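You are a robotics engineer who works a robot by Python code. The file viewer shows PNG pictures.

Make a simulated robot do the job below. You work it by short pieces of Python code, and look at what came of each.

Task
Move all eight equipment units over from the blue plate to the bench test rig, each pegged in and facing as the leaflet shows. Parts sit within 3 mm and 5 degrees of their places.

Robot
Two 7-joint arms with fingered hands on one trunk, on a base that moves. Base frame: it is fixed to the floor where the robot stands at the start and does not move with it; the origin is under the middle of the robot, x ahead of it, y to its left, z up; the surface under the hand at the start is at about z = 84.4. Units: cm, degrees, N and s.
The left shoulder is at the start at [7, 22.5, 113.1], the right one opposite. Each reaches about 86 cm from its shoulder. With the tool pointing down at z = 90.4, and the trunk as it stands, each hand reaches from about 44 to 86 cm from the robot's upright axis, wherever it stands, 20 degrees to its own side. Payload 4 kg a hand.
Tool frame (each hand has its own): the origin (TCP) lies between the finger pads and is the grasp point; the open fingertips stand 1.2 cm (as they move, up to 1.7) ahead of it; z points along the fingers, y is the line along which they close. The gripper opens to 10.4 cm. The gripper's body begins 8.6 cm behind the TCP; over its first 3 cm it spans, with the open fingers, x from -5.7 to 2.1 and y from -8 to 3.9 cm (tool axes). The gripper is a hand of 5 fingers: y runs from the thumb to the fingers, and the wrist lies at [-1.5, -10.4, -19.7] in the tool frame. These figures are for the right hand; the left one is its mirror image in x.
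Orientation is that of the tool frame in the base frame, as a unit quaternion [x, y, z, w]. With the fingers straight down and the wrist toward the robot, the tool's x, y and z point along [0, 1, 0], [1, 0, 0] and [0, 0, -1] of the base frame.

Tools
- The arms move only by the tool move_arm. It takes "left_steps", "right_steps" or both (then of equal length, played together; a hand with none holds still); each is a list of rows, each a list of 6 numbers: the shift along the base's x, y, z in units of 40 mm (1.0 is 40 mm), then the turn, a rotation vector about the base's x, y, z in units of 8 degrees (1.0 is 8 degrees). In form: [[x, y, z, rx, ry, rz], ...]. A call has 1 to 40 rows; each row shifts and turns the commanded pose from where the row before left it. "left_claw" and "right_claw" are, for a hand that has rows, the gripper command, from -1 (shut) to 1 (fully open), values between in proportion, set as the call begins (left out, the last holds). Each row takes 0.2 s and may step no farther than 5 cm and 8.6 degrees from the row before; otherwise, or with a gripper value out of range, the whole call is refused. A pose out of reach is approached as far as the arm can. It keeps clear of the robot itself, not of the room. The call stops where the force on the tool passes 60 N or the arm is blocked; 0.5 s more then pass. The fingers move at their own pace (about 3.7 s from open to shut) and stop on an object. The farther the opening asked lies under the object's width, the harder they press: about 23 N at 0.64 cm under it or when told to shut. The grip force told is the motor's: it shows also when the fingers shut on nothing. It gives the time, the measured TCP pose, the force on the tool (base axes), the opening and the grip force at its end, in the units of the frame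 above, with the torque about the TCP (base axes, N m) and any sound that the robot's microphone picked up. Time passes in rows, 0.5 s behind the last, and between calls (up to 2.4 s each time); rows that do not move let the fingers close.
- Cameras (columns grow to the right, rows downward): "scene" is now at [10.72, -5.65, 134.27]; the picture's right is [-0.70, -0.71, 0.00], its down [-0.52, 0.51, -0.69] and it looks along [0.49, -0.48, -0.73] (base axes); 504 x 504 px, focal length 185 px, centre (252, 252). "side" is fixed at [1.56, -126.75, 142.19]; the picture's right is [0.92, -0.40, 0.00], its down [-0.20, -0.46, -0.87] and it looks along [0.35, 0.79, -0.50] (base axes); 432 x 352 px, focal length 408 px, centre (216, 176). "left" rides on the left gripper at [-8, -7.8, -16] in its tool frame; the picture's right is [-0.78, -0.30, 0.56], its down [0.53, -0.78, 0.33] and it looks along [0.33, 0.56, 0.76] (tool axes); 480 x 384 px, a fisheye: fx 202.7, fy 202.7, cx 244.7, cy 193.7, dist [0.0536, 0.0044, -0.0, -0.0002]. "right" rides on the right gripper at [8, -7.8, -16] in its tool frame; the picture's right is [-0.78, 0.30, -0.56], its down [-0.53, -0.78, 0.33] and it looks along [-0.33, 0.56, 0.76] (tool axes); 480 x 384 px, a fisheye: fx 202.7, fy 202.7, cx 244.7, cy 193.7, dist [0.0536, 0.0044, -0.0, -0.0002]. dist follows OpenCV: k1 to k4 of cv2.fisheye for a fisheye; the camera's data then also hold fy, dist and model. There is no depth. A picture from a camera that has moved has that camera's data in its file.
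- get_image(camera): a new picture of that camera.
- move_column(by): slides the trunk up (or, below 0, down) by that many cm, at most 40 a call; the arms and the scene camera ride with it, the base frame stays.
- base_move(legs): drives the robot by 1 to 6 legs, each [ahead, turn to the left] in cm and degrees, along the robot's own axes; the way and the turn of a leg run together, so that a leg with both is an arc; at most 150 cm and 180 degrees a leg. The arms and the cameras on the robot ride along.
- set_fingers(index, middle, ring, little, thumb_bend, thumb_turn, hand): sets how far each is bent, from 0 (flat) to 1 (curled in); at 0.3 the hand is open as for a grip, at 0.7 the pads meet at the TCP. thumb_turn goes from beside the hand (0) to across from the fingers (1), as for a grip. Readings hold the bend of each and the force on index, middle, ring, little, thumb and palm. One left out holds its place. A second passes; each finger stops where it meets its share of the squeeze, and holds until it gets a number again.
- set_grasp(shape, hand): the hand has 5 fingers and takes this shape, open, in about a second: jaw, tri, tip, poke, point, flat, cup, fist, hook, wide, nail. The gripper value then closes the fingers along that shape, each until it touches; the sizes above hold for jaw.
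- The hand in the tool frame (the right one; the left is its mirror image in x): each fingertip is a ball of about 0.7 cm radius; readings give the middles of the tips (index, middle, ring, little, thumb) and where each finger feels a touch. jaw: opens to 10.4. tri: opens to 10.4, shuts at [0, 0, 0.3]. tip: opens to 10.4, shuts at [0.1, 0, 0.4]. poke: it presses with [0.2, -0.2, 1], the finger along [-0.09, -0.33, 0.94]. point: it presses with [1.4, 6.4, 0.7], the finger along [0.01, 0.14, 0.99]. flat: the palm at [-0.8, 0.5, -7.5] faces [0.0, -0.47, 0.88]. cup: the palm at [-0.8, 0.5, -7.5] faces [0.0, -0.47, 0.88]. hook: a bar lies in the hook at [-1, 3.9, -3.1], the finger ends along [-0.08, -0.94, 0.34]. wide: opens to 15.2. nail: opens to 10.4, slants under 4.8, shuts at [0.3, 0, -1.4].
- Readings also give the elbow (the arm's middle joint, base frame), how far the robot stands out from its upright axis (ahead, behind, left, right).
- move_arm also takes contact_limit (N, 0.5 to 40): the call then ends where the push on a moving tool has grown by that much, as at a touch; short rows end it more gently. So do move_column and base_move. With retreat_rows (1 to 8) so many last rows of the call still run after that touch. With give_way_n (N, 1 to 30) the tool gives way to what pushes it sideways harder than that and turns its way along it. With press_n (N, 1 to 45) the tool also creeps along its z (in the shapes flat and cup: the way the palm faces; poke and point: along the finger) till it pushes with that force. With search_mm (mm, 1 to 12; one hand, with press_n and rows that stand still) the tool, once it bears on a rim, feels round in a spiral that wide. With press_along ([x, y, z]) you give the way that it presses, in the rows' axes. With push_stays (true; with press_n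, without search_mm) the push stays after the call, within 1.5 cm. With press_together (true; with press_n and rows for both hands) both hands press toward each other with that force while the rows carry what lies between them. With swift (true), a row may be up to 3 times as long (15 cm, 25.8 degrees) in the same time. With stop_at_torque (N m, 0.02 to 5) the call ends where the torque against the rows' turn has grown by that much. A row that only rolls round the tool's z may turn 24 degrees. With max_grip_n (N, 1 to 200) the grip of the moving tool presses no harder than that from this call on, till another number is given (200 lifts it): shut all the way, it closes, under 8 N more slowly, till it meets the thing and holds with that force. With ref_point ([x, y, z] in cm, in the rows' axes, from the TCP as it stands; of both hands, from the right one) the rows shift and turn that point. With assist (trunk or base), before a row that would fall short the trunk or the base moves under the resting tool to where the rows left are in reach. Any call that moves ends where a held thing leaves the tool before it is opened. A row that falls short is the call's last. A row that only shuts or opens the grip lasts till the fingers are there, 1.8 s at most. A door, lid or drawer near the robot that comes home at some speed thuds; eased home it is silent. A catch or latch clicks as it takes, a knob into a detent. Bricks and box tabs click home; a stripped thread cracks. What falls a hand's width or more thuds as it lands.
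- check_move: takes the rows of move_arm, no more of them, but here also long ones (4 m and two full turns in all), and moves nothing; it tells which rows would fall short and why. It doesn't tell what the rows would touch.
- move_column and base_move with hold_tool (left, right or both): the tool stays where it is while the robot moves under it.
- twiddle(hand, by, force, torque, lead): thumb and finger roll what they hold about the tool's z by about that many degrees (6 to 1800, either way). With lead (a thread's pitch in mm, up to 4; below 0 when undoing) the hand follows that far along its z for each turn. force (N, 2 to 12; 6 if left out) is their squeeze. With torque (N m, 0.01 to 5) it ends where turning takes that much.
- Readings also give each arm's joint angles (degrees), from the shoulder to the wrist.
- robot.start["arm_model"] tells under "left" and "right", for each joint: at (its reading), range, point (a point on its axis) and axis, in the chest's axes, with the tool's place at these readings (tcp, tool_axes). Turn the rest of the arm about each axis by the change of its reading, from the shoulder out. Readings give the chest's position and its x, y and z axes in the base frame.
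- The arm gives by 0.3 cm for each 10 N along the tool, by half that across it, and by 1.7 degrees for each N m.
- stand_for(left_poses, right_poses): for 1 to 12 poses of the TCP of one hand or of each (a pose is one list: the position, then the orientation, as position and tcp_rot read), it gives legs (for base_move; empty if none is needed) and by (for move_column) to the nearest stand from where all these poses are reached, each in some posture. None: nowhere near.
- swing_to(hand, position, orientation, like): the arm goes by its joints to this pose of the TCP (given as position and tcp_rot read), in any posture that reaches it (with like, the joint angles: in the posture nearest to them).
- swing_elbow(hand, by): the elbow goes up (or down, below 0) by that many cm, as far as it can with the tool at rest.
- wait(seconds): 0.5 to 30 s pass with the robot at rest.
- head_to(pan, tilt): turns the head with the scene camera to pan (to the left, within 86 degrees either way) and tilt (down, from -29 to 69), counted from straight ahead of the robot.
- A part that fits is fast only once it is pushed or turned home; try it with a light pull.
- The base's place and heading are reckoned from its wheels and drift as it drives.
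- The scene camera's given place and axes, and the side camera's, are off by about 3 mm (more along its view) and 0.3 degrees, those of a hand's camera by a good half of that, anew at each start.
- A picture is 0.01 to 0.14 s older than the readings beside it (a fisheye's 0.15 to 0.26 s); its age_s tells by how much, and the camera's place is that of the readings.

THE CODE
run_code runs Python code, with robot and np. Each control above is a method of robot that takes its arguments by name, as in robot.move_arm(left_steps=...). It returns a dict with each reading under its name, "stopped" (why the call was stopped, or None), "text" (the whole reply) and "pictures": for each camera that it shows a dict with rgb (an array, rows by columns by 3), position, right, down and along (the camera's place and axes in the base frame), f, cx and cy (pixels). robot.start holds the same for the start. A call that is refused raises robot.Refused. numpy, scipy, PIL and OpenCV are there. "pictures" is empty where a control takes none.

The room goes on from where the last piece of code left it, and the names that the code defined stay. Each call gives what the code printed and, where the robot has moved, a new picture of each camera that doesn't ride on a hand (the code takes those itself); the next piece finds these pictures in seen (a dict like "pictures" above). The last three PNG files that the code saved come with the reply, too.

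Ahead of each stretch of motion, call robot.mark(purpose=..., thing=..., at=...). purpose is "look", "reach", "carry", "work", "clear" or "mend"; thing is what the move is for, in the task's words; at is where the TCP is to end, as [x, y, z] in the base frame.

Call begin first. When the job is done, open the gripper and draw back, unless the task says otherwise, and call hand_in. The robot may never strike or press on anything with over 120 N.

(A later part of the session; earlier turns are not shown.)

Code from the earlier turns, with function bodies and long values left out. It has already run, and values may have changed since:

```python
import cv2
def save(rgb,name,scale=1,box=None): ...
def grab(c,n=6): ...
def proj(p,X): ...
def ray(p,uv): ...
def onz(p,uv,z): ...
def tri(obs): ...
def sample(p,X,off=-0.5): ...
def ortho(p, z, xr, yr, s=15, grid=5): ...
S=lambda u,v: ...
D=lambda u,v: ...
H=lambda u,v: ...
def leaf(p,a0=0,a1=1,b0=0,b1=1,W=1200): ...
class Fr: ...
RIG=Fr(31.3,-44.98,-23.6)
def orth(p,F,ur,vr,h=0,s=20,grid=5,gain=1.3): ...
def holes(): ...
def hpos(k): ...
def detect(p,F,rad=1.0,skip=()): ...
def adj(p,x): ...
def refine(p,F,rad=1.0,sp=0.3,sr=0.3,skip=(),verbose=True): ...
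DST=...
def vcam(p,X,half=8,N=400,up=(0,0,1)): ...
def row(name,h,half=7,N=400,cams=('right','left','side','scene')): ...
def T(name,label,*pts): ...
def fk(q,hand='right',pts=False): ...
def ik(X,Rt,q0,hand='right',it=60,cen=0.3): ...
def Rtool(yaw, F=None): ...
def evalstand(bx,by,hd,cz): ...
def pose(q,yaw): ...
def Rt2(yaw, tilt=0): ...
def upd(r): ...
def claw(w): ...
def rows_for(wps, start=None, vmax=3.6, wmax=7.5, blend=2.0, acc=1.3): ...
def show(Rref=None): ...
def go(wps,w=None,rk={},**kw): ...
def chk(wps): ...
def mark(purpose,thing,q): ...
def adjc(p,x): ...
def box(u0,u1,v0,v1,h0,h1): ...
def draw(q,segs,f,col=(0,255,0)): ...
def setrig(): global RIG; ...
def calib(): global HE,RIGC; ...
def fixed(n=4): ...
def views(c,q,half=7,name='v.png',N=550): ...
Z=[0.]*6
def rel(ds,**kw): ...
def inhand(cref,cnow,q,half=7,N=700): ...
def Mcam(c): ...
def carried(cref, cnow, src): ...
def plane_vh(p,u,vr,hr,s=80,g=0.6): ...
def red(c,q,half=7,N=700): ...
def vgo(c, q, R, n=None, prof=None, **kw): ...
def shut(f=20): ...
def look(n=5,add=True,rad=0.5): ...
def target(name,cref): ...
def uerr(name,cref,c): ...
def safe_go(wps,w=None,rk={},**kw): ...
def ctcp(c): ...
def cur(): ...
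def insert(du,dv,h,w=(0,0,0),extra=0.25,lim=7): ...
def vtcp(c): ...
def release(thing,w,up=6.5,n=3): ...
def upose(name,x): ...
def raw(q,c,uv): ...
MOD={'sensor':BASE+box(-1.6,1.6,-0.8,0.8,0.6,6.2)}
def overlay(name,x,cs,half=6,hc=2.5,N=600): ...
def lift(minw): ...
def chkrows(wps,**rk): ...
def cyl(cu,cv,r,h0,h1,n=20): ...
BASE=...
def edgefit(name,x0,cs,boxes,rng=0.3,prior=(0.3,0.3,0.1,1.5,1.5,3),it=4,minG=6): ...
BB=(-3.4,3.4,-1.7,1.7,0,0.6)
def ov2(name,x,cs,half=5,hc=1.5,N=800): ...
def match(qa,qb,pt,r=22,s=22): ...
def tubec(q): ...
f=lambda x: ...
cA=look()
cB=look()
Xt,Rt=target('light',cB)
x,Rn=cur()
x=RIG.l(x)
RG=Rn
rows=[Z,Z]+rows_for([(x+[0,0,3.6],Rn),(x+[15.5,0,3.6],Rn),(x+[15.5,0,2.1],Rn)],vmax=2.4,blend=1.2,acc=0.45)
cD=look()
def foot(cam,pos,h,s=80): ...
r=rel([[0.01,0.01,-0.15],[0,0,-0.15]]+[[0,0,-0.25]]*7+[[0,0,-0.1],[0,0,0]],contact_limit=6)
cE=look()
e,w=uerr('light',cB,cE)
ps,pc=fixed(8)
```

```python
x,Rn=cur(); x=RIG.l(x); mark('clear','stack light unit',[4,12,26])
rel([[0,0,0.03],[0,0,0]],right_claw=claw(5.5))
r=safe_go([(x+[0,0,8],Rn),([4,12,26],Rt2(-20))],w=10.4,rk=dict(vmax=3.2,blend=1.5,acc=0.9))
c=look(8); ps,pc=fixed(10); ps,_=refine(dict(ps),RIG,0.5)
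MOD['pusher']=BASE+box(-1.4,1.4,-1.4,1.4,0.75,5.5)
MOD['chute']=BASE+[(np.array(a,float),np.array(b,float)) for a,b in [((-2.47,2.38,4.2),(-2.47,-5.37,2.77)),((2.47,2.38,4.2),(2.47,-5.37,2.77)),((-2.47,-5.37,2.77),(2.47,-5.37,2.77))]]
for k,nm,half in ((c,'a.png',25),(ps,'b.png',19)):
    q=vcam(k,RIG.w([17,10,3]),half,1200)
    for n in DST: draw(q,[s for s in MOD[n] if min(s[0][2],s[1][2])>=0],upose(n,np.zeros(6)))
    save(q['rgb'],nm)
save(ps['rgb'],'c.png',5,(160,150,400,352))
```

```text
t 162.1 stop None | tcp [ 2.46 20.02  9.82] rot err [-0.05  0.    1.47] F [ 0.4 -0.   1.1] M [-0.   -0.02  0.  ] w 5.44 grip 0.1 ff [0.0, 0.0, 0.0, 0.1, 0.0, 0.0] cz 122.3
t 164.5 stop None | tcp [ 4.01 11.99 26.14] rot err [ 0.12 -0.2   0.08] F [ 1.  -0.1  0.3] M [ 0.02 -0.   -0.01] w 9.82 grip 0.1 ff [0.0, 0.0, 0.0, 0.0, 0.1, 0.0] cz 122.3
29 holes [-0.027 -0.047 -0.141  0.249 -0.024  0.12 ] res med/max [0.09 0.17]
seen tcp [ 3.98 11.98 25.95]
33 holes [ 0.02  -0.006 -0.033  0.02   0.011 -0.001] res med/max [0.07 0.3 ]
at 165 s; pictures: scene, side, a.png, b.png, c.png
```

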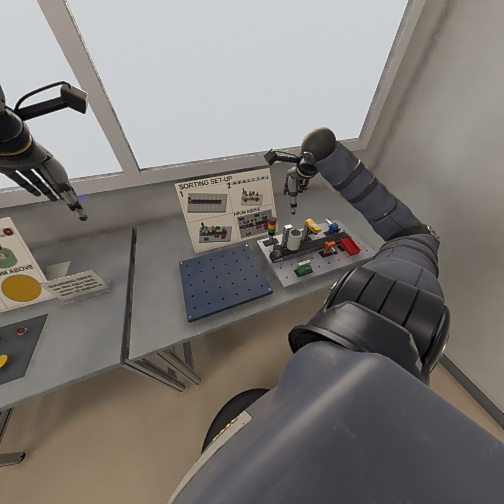

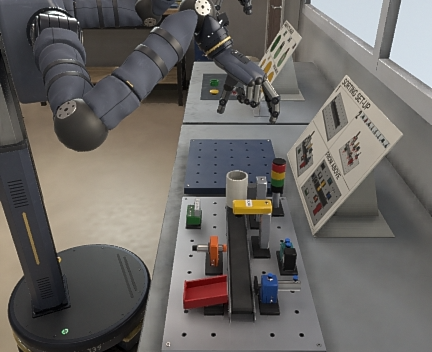

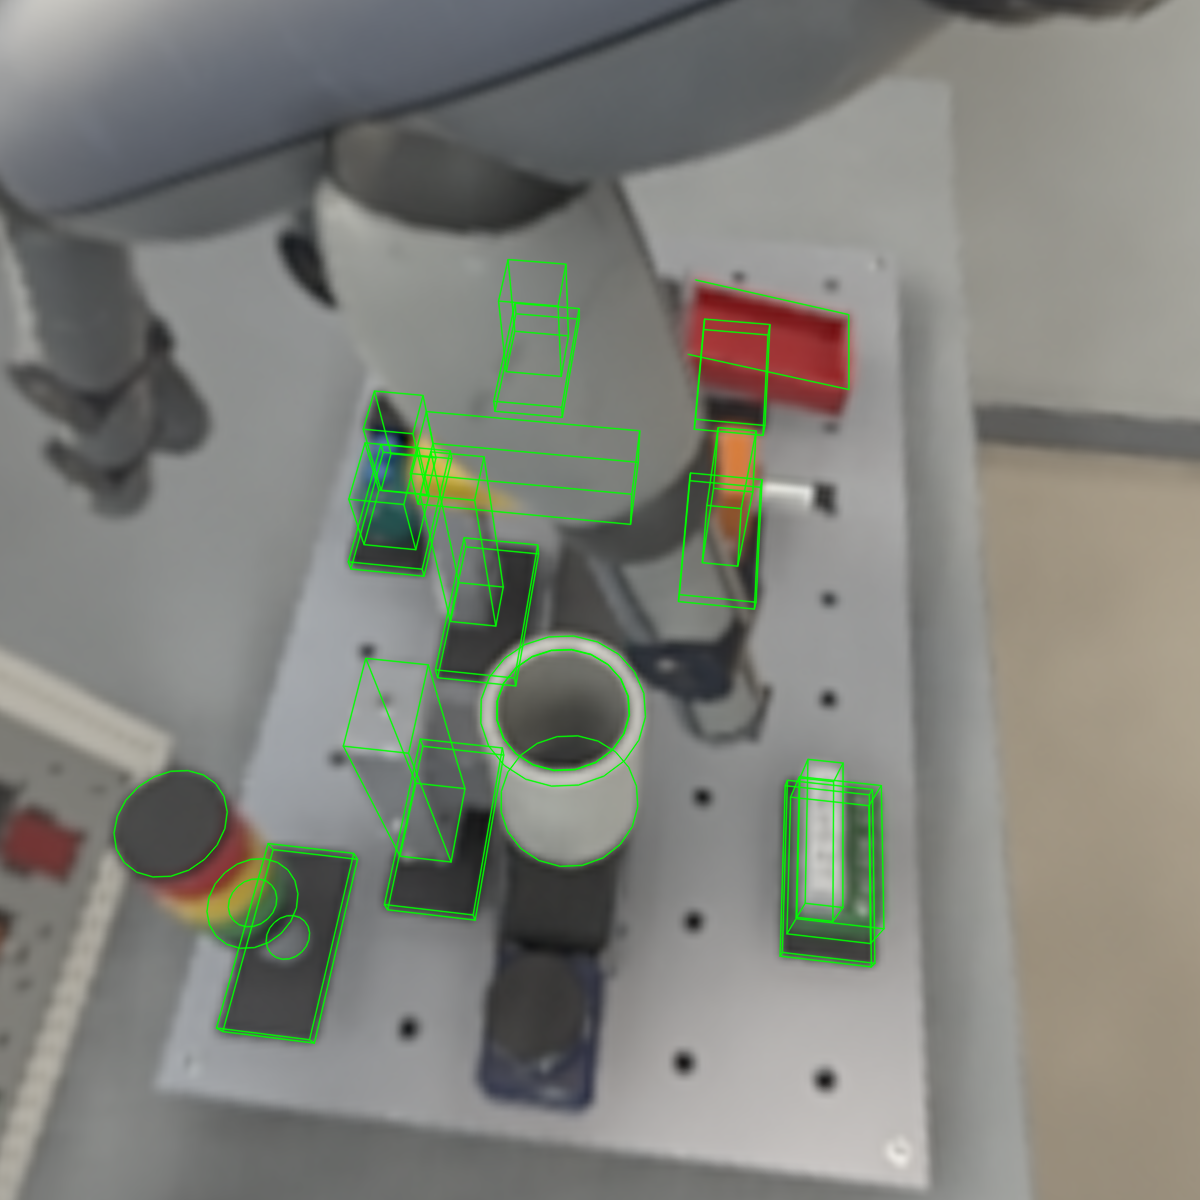

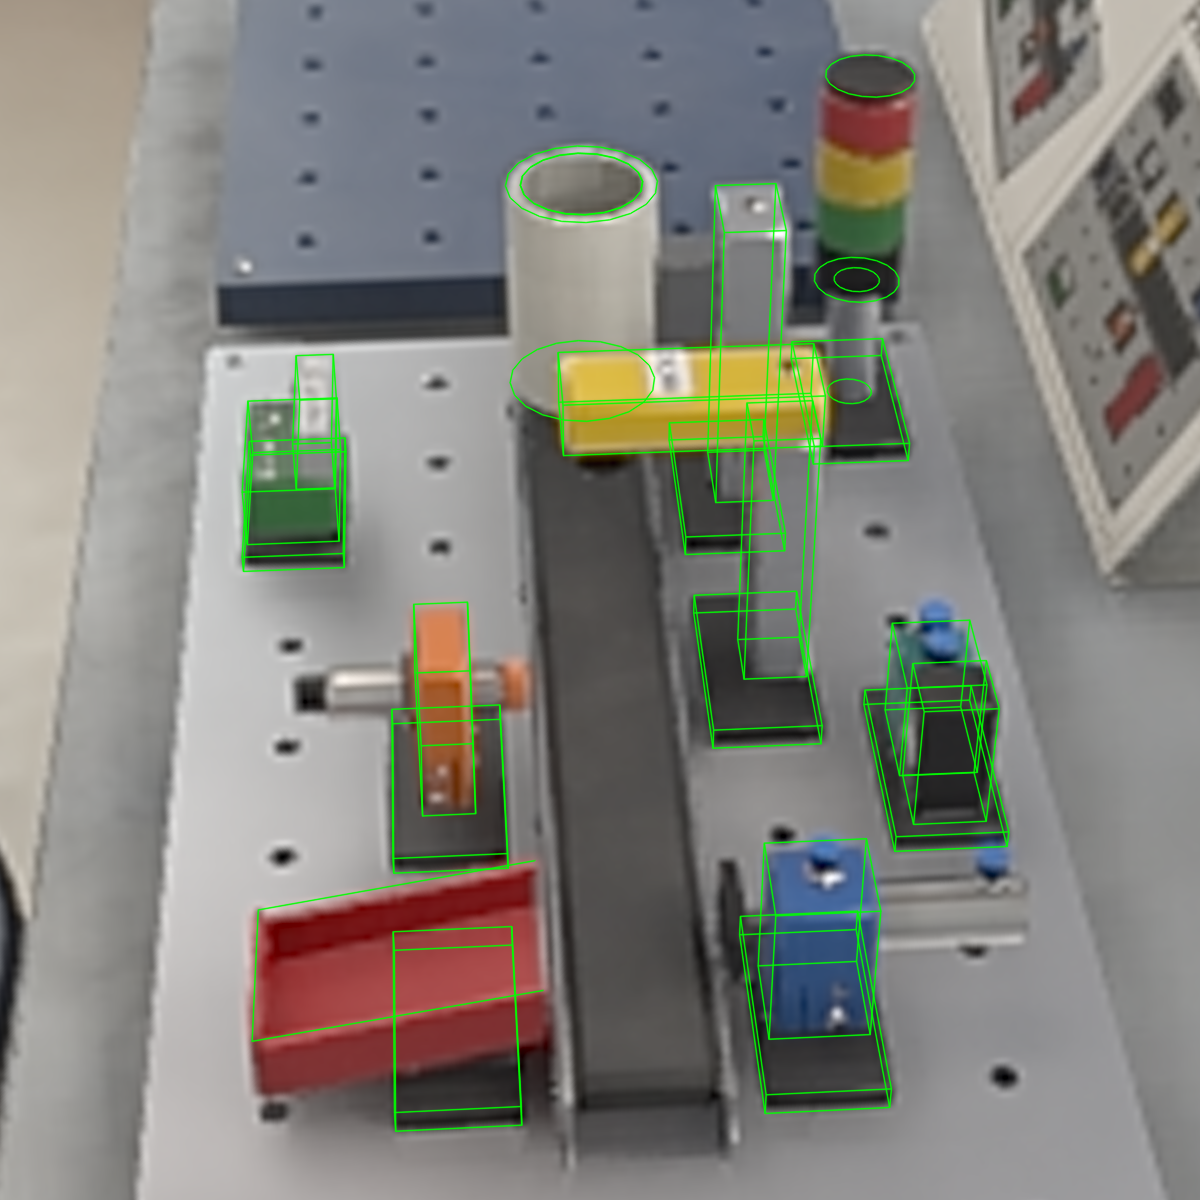

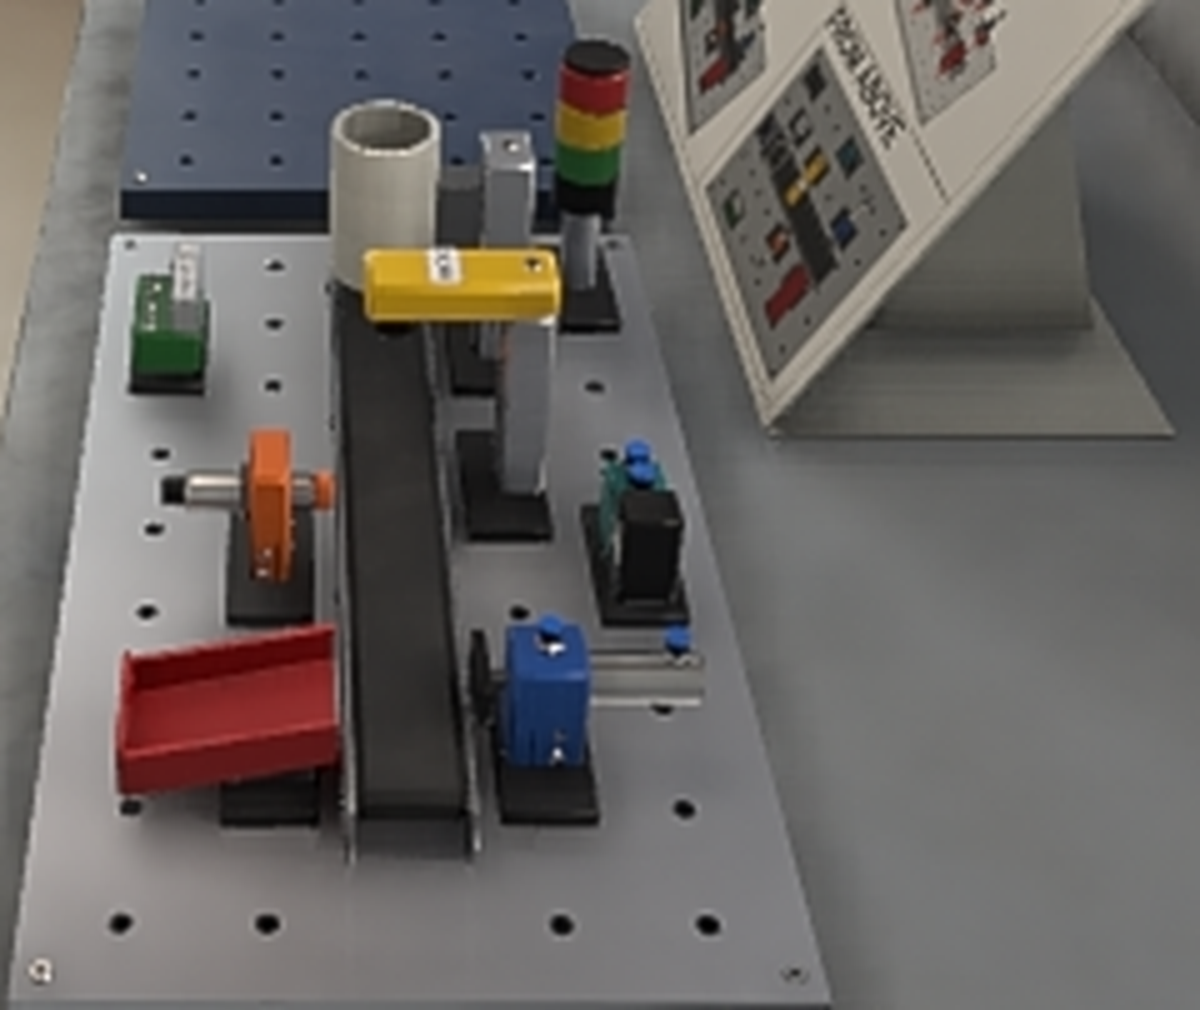

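```python
save(leaf(c,0.5,1,0.5,1,1100),'a.png')
```

```text
at 165 s; pictures: a.png
```

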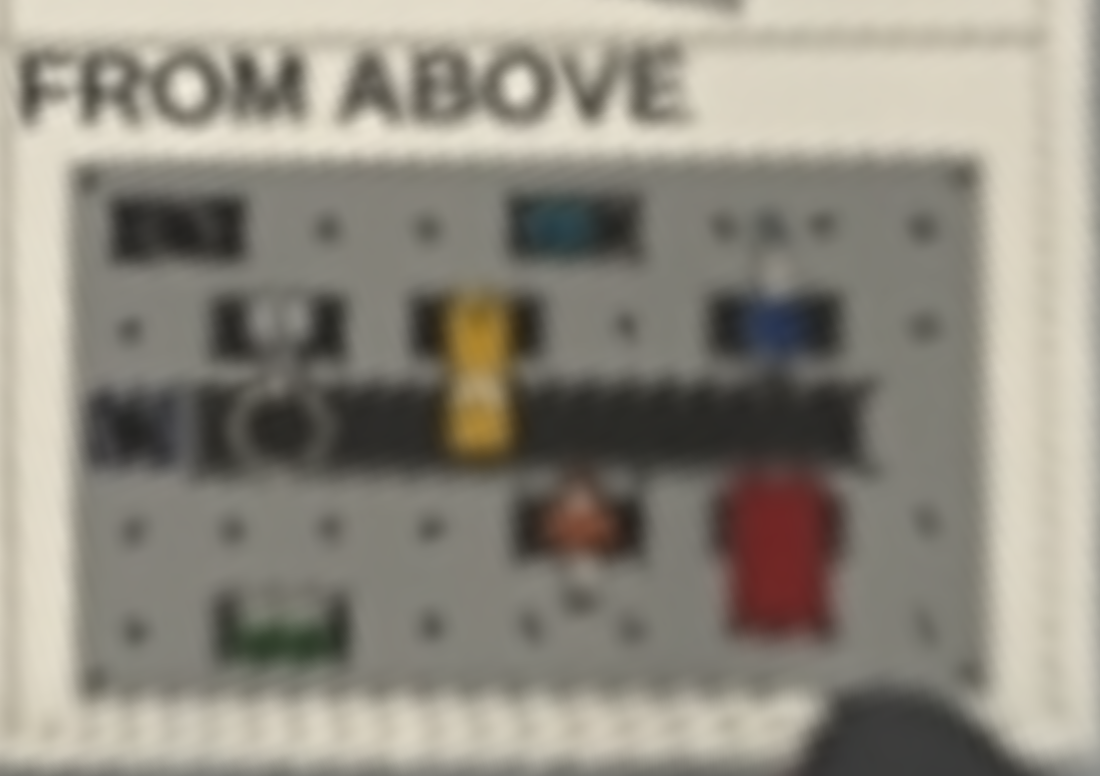

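Request:
hand_in()

```text
Handed in.
```

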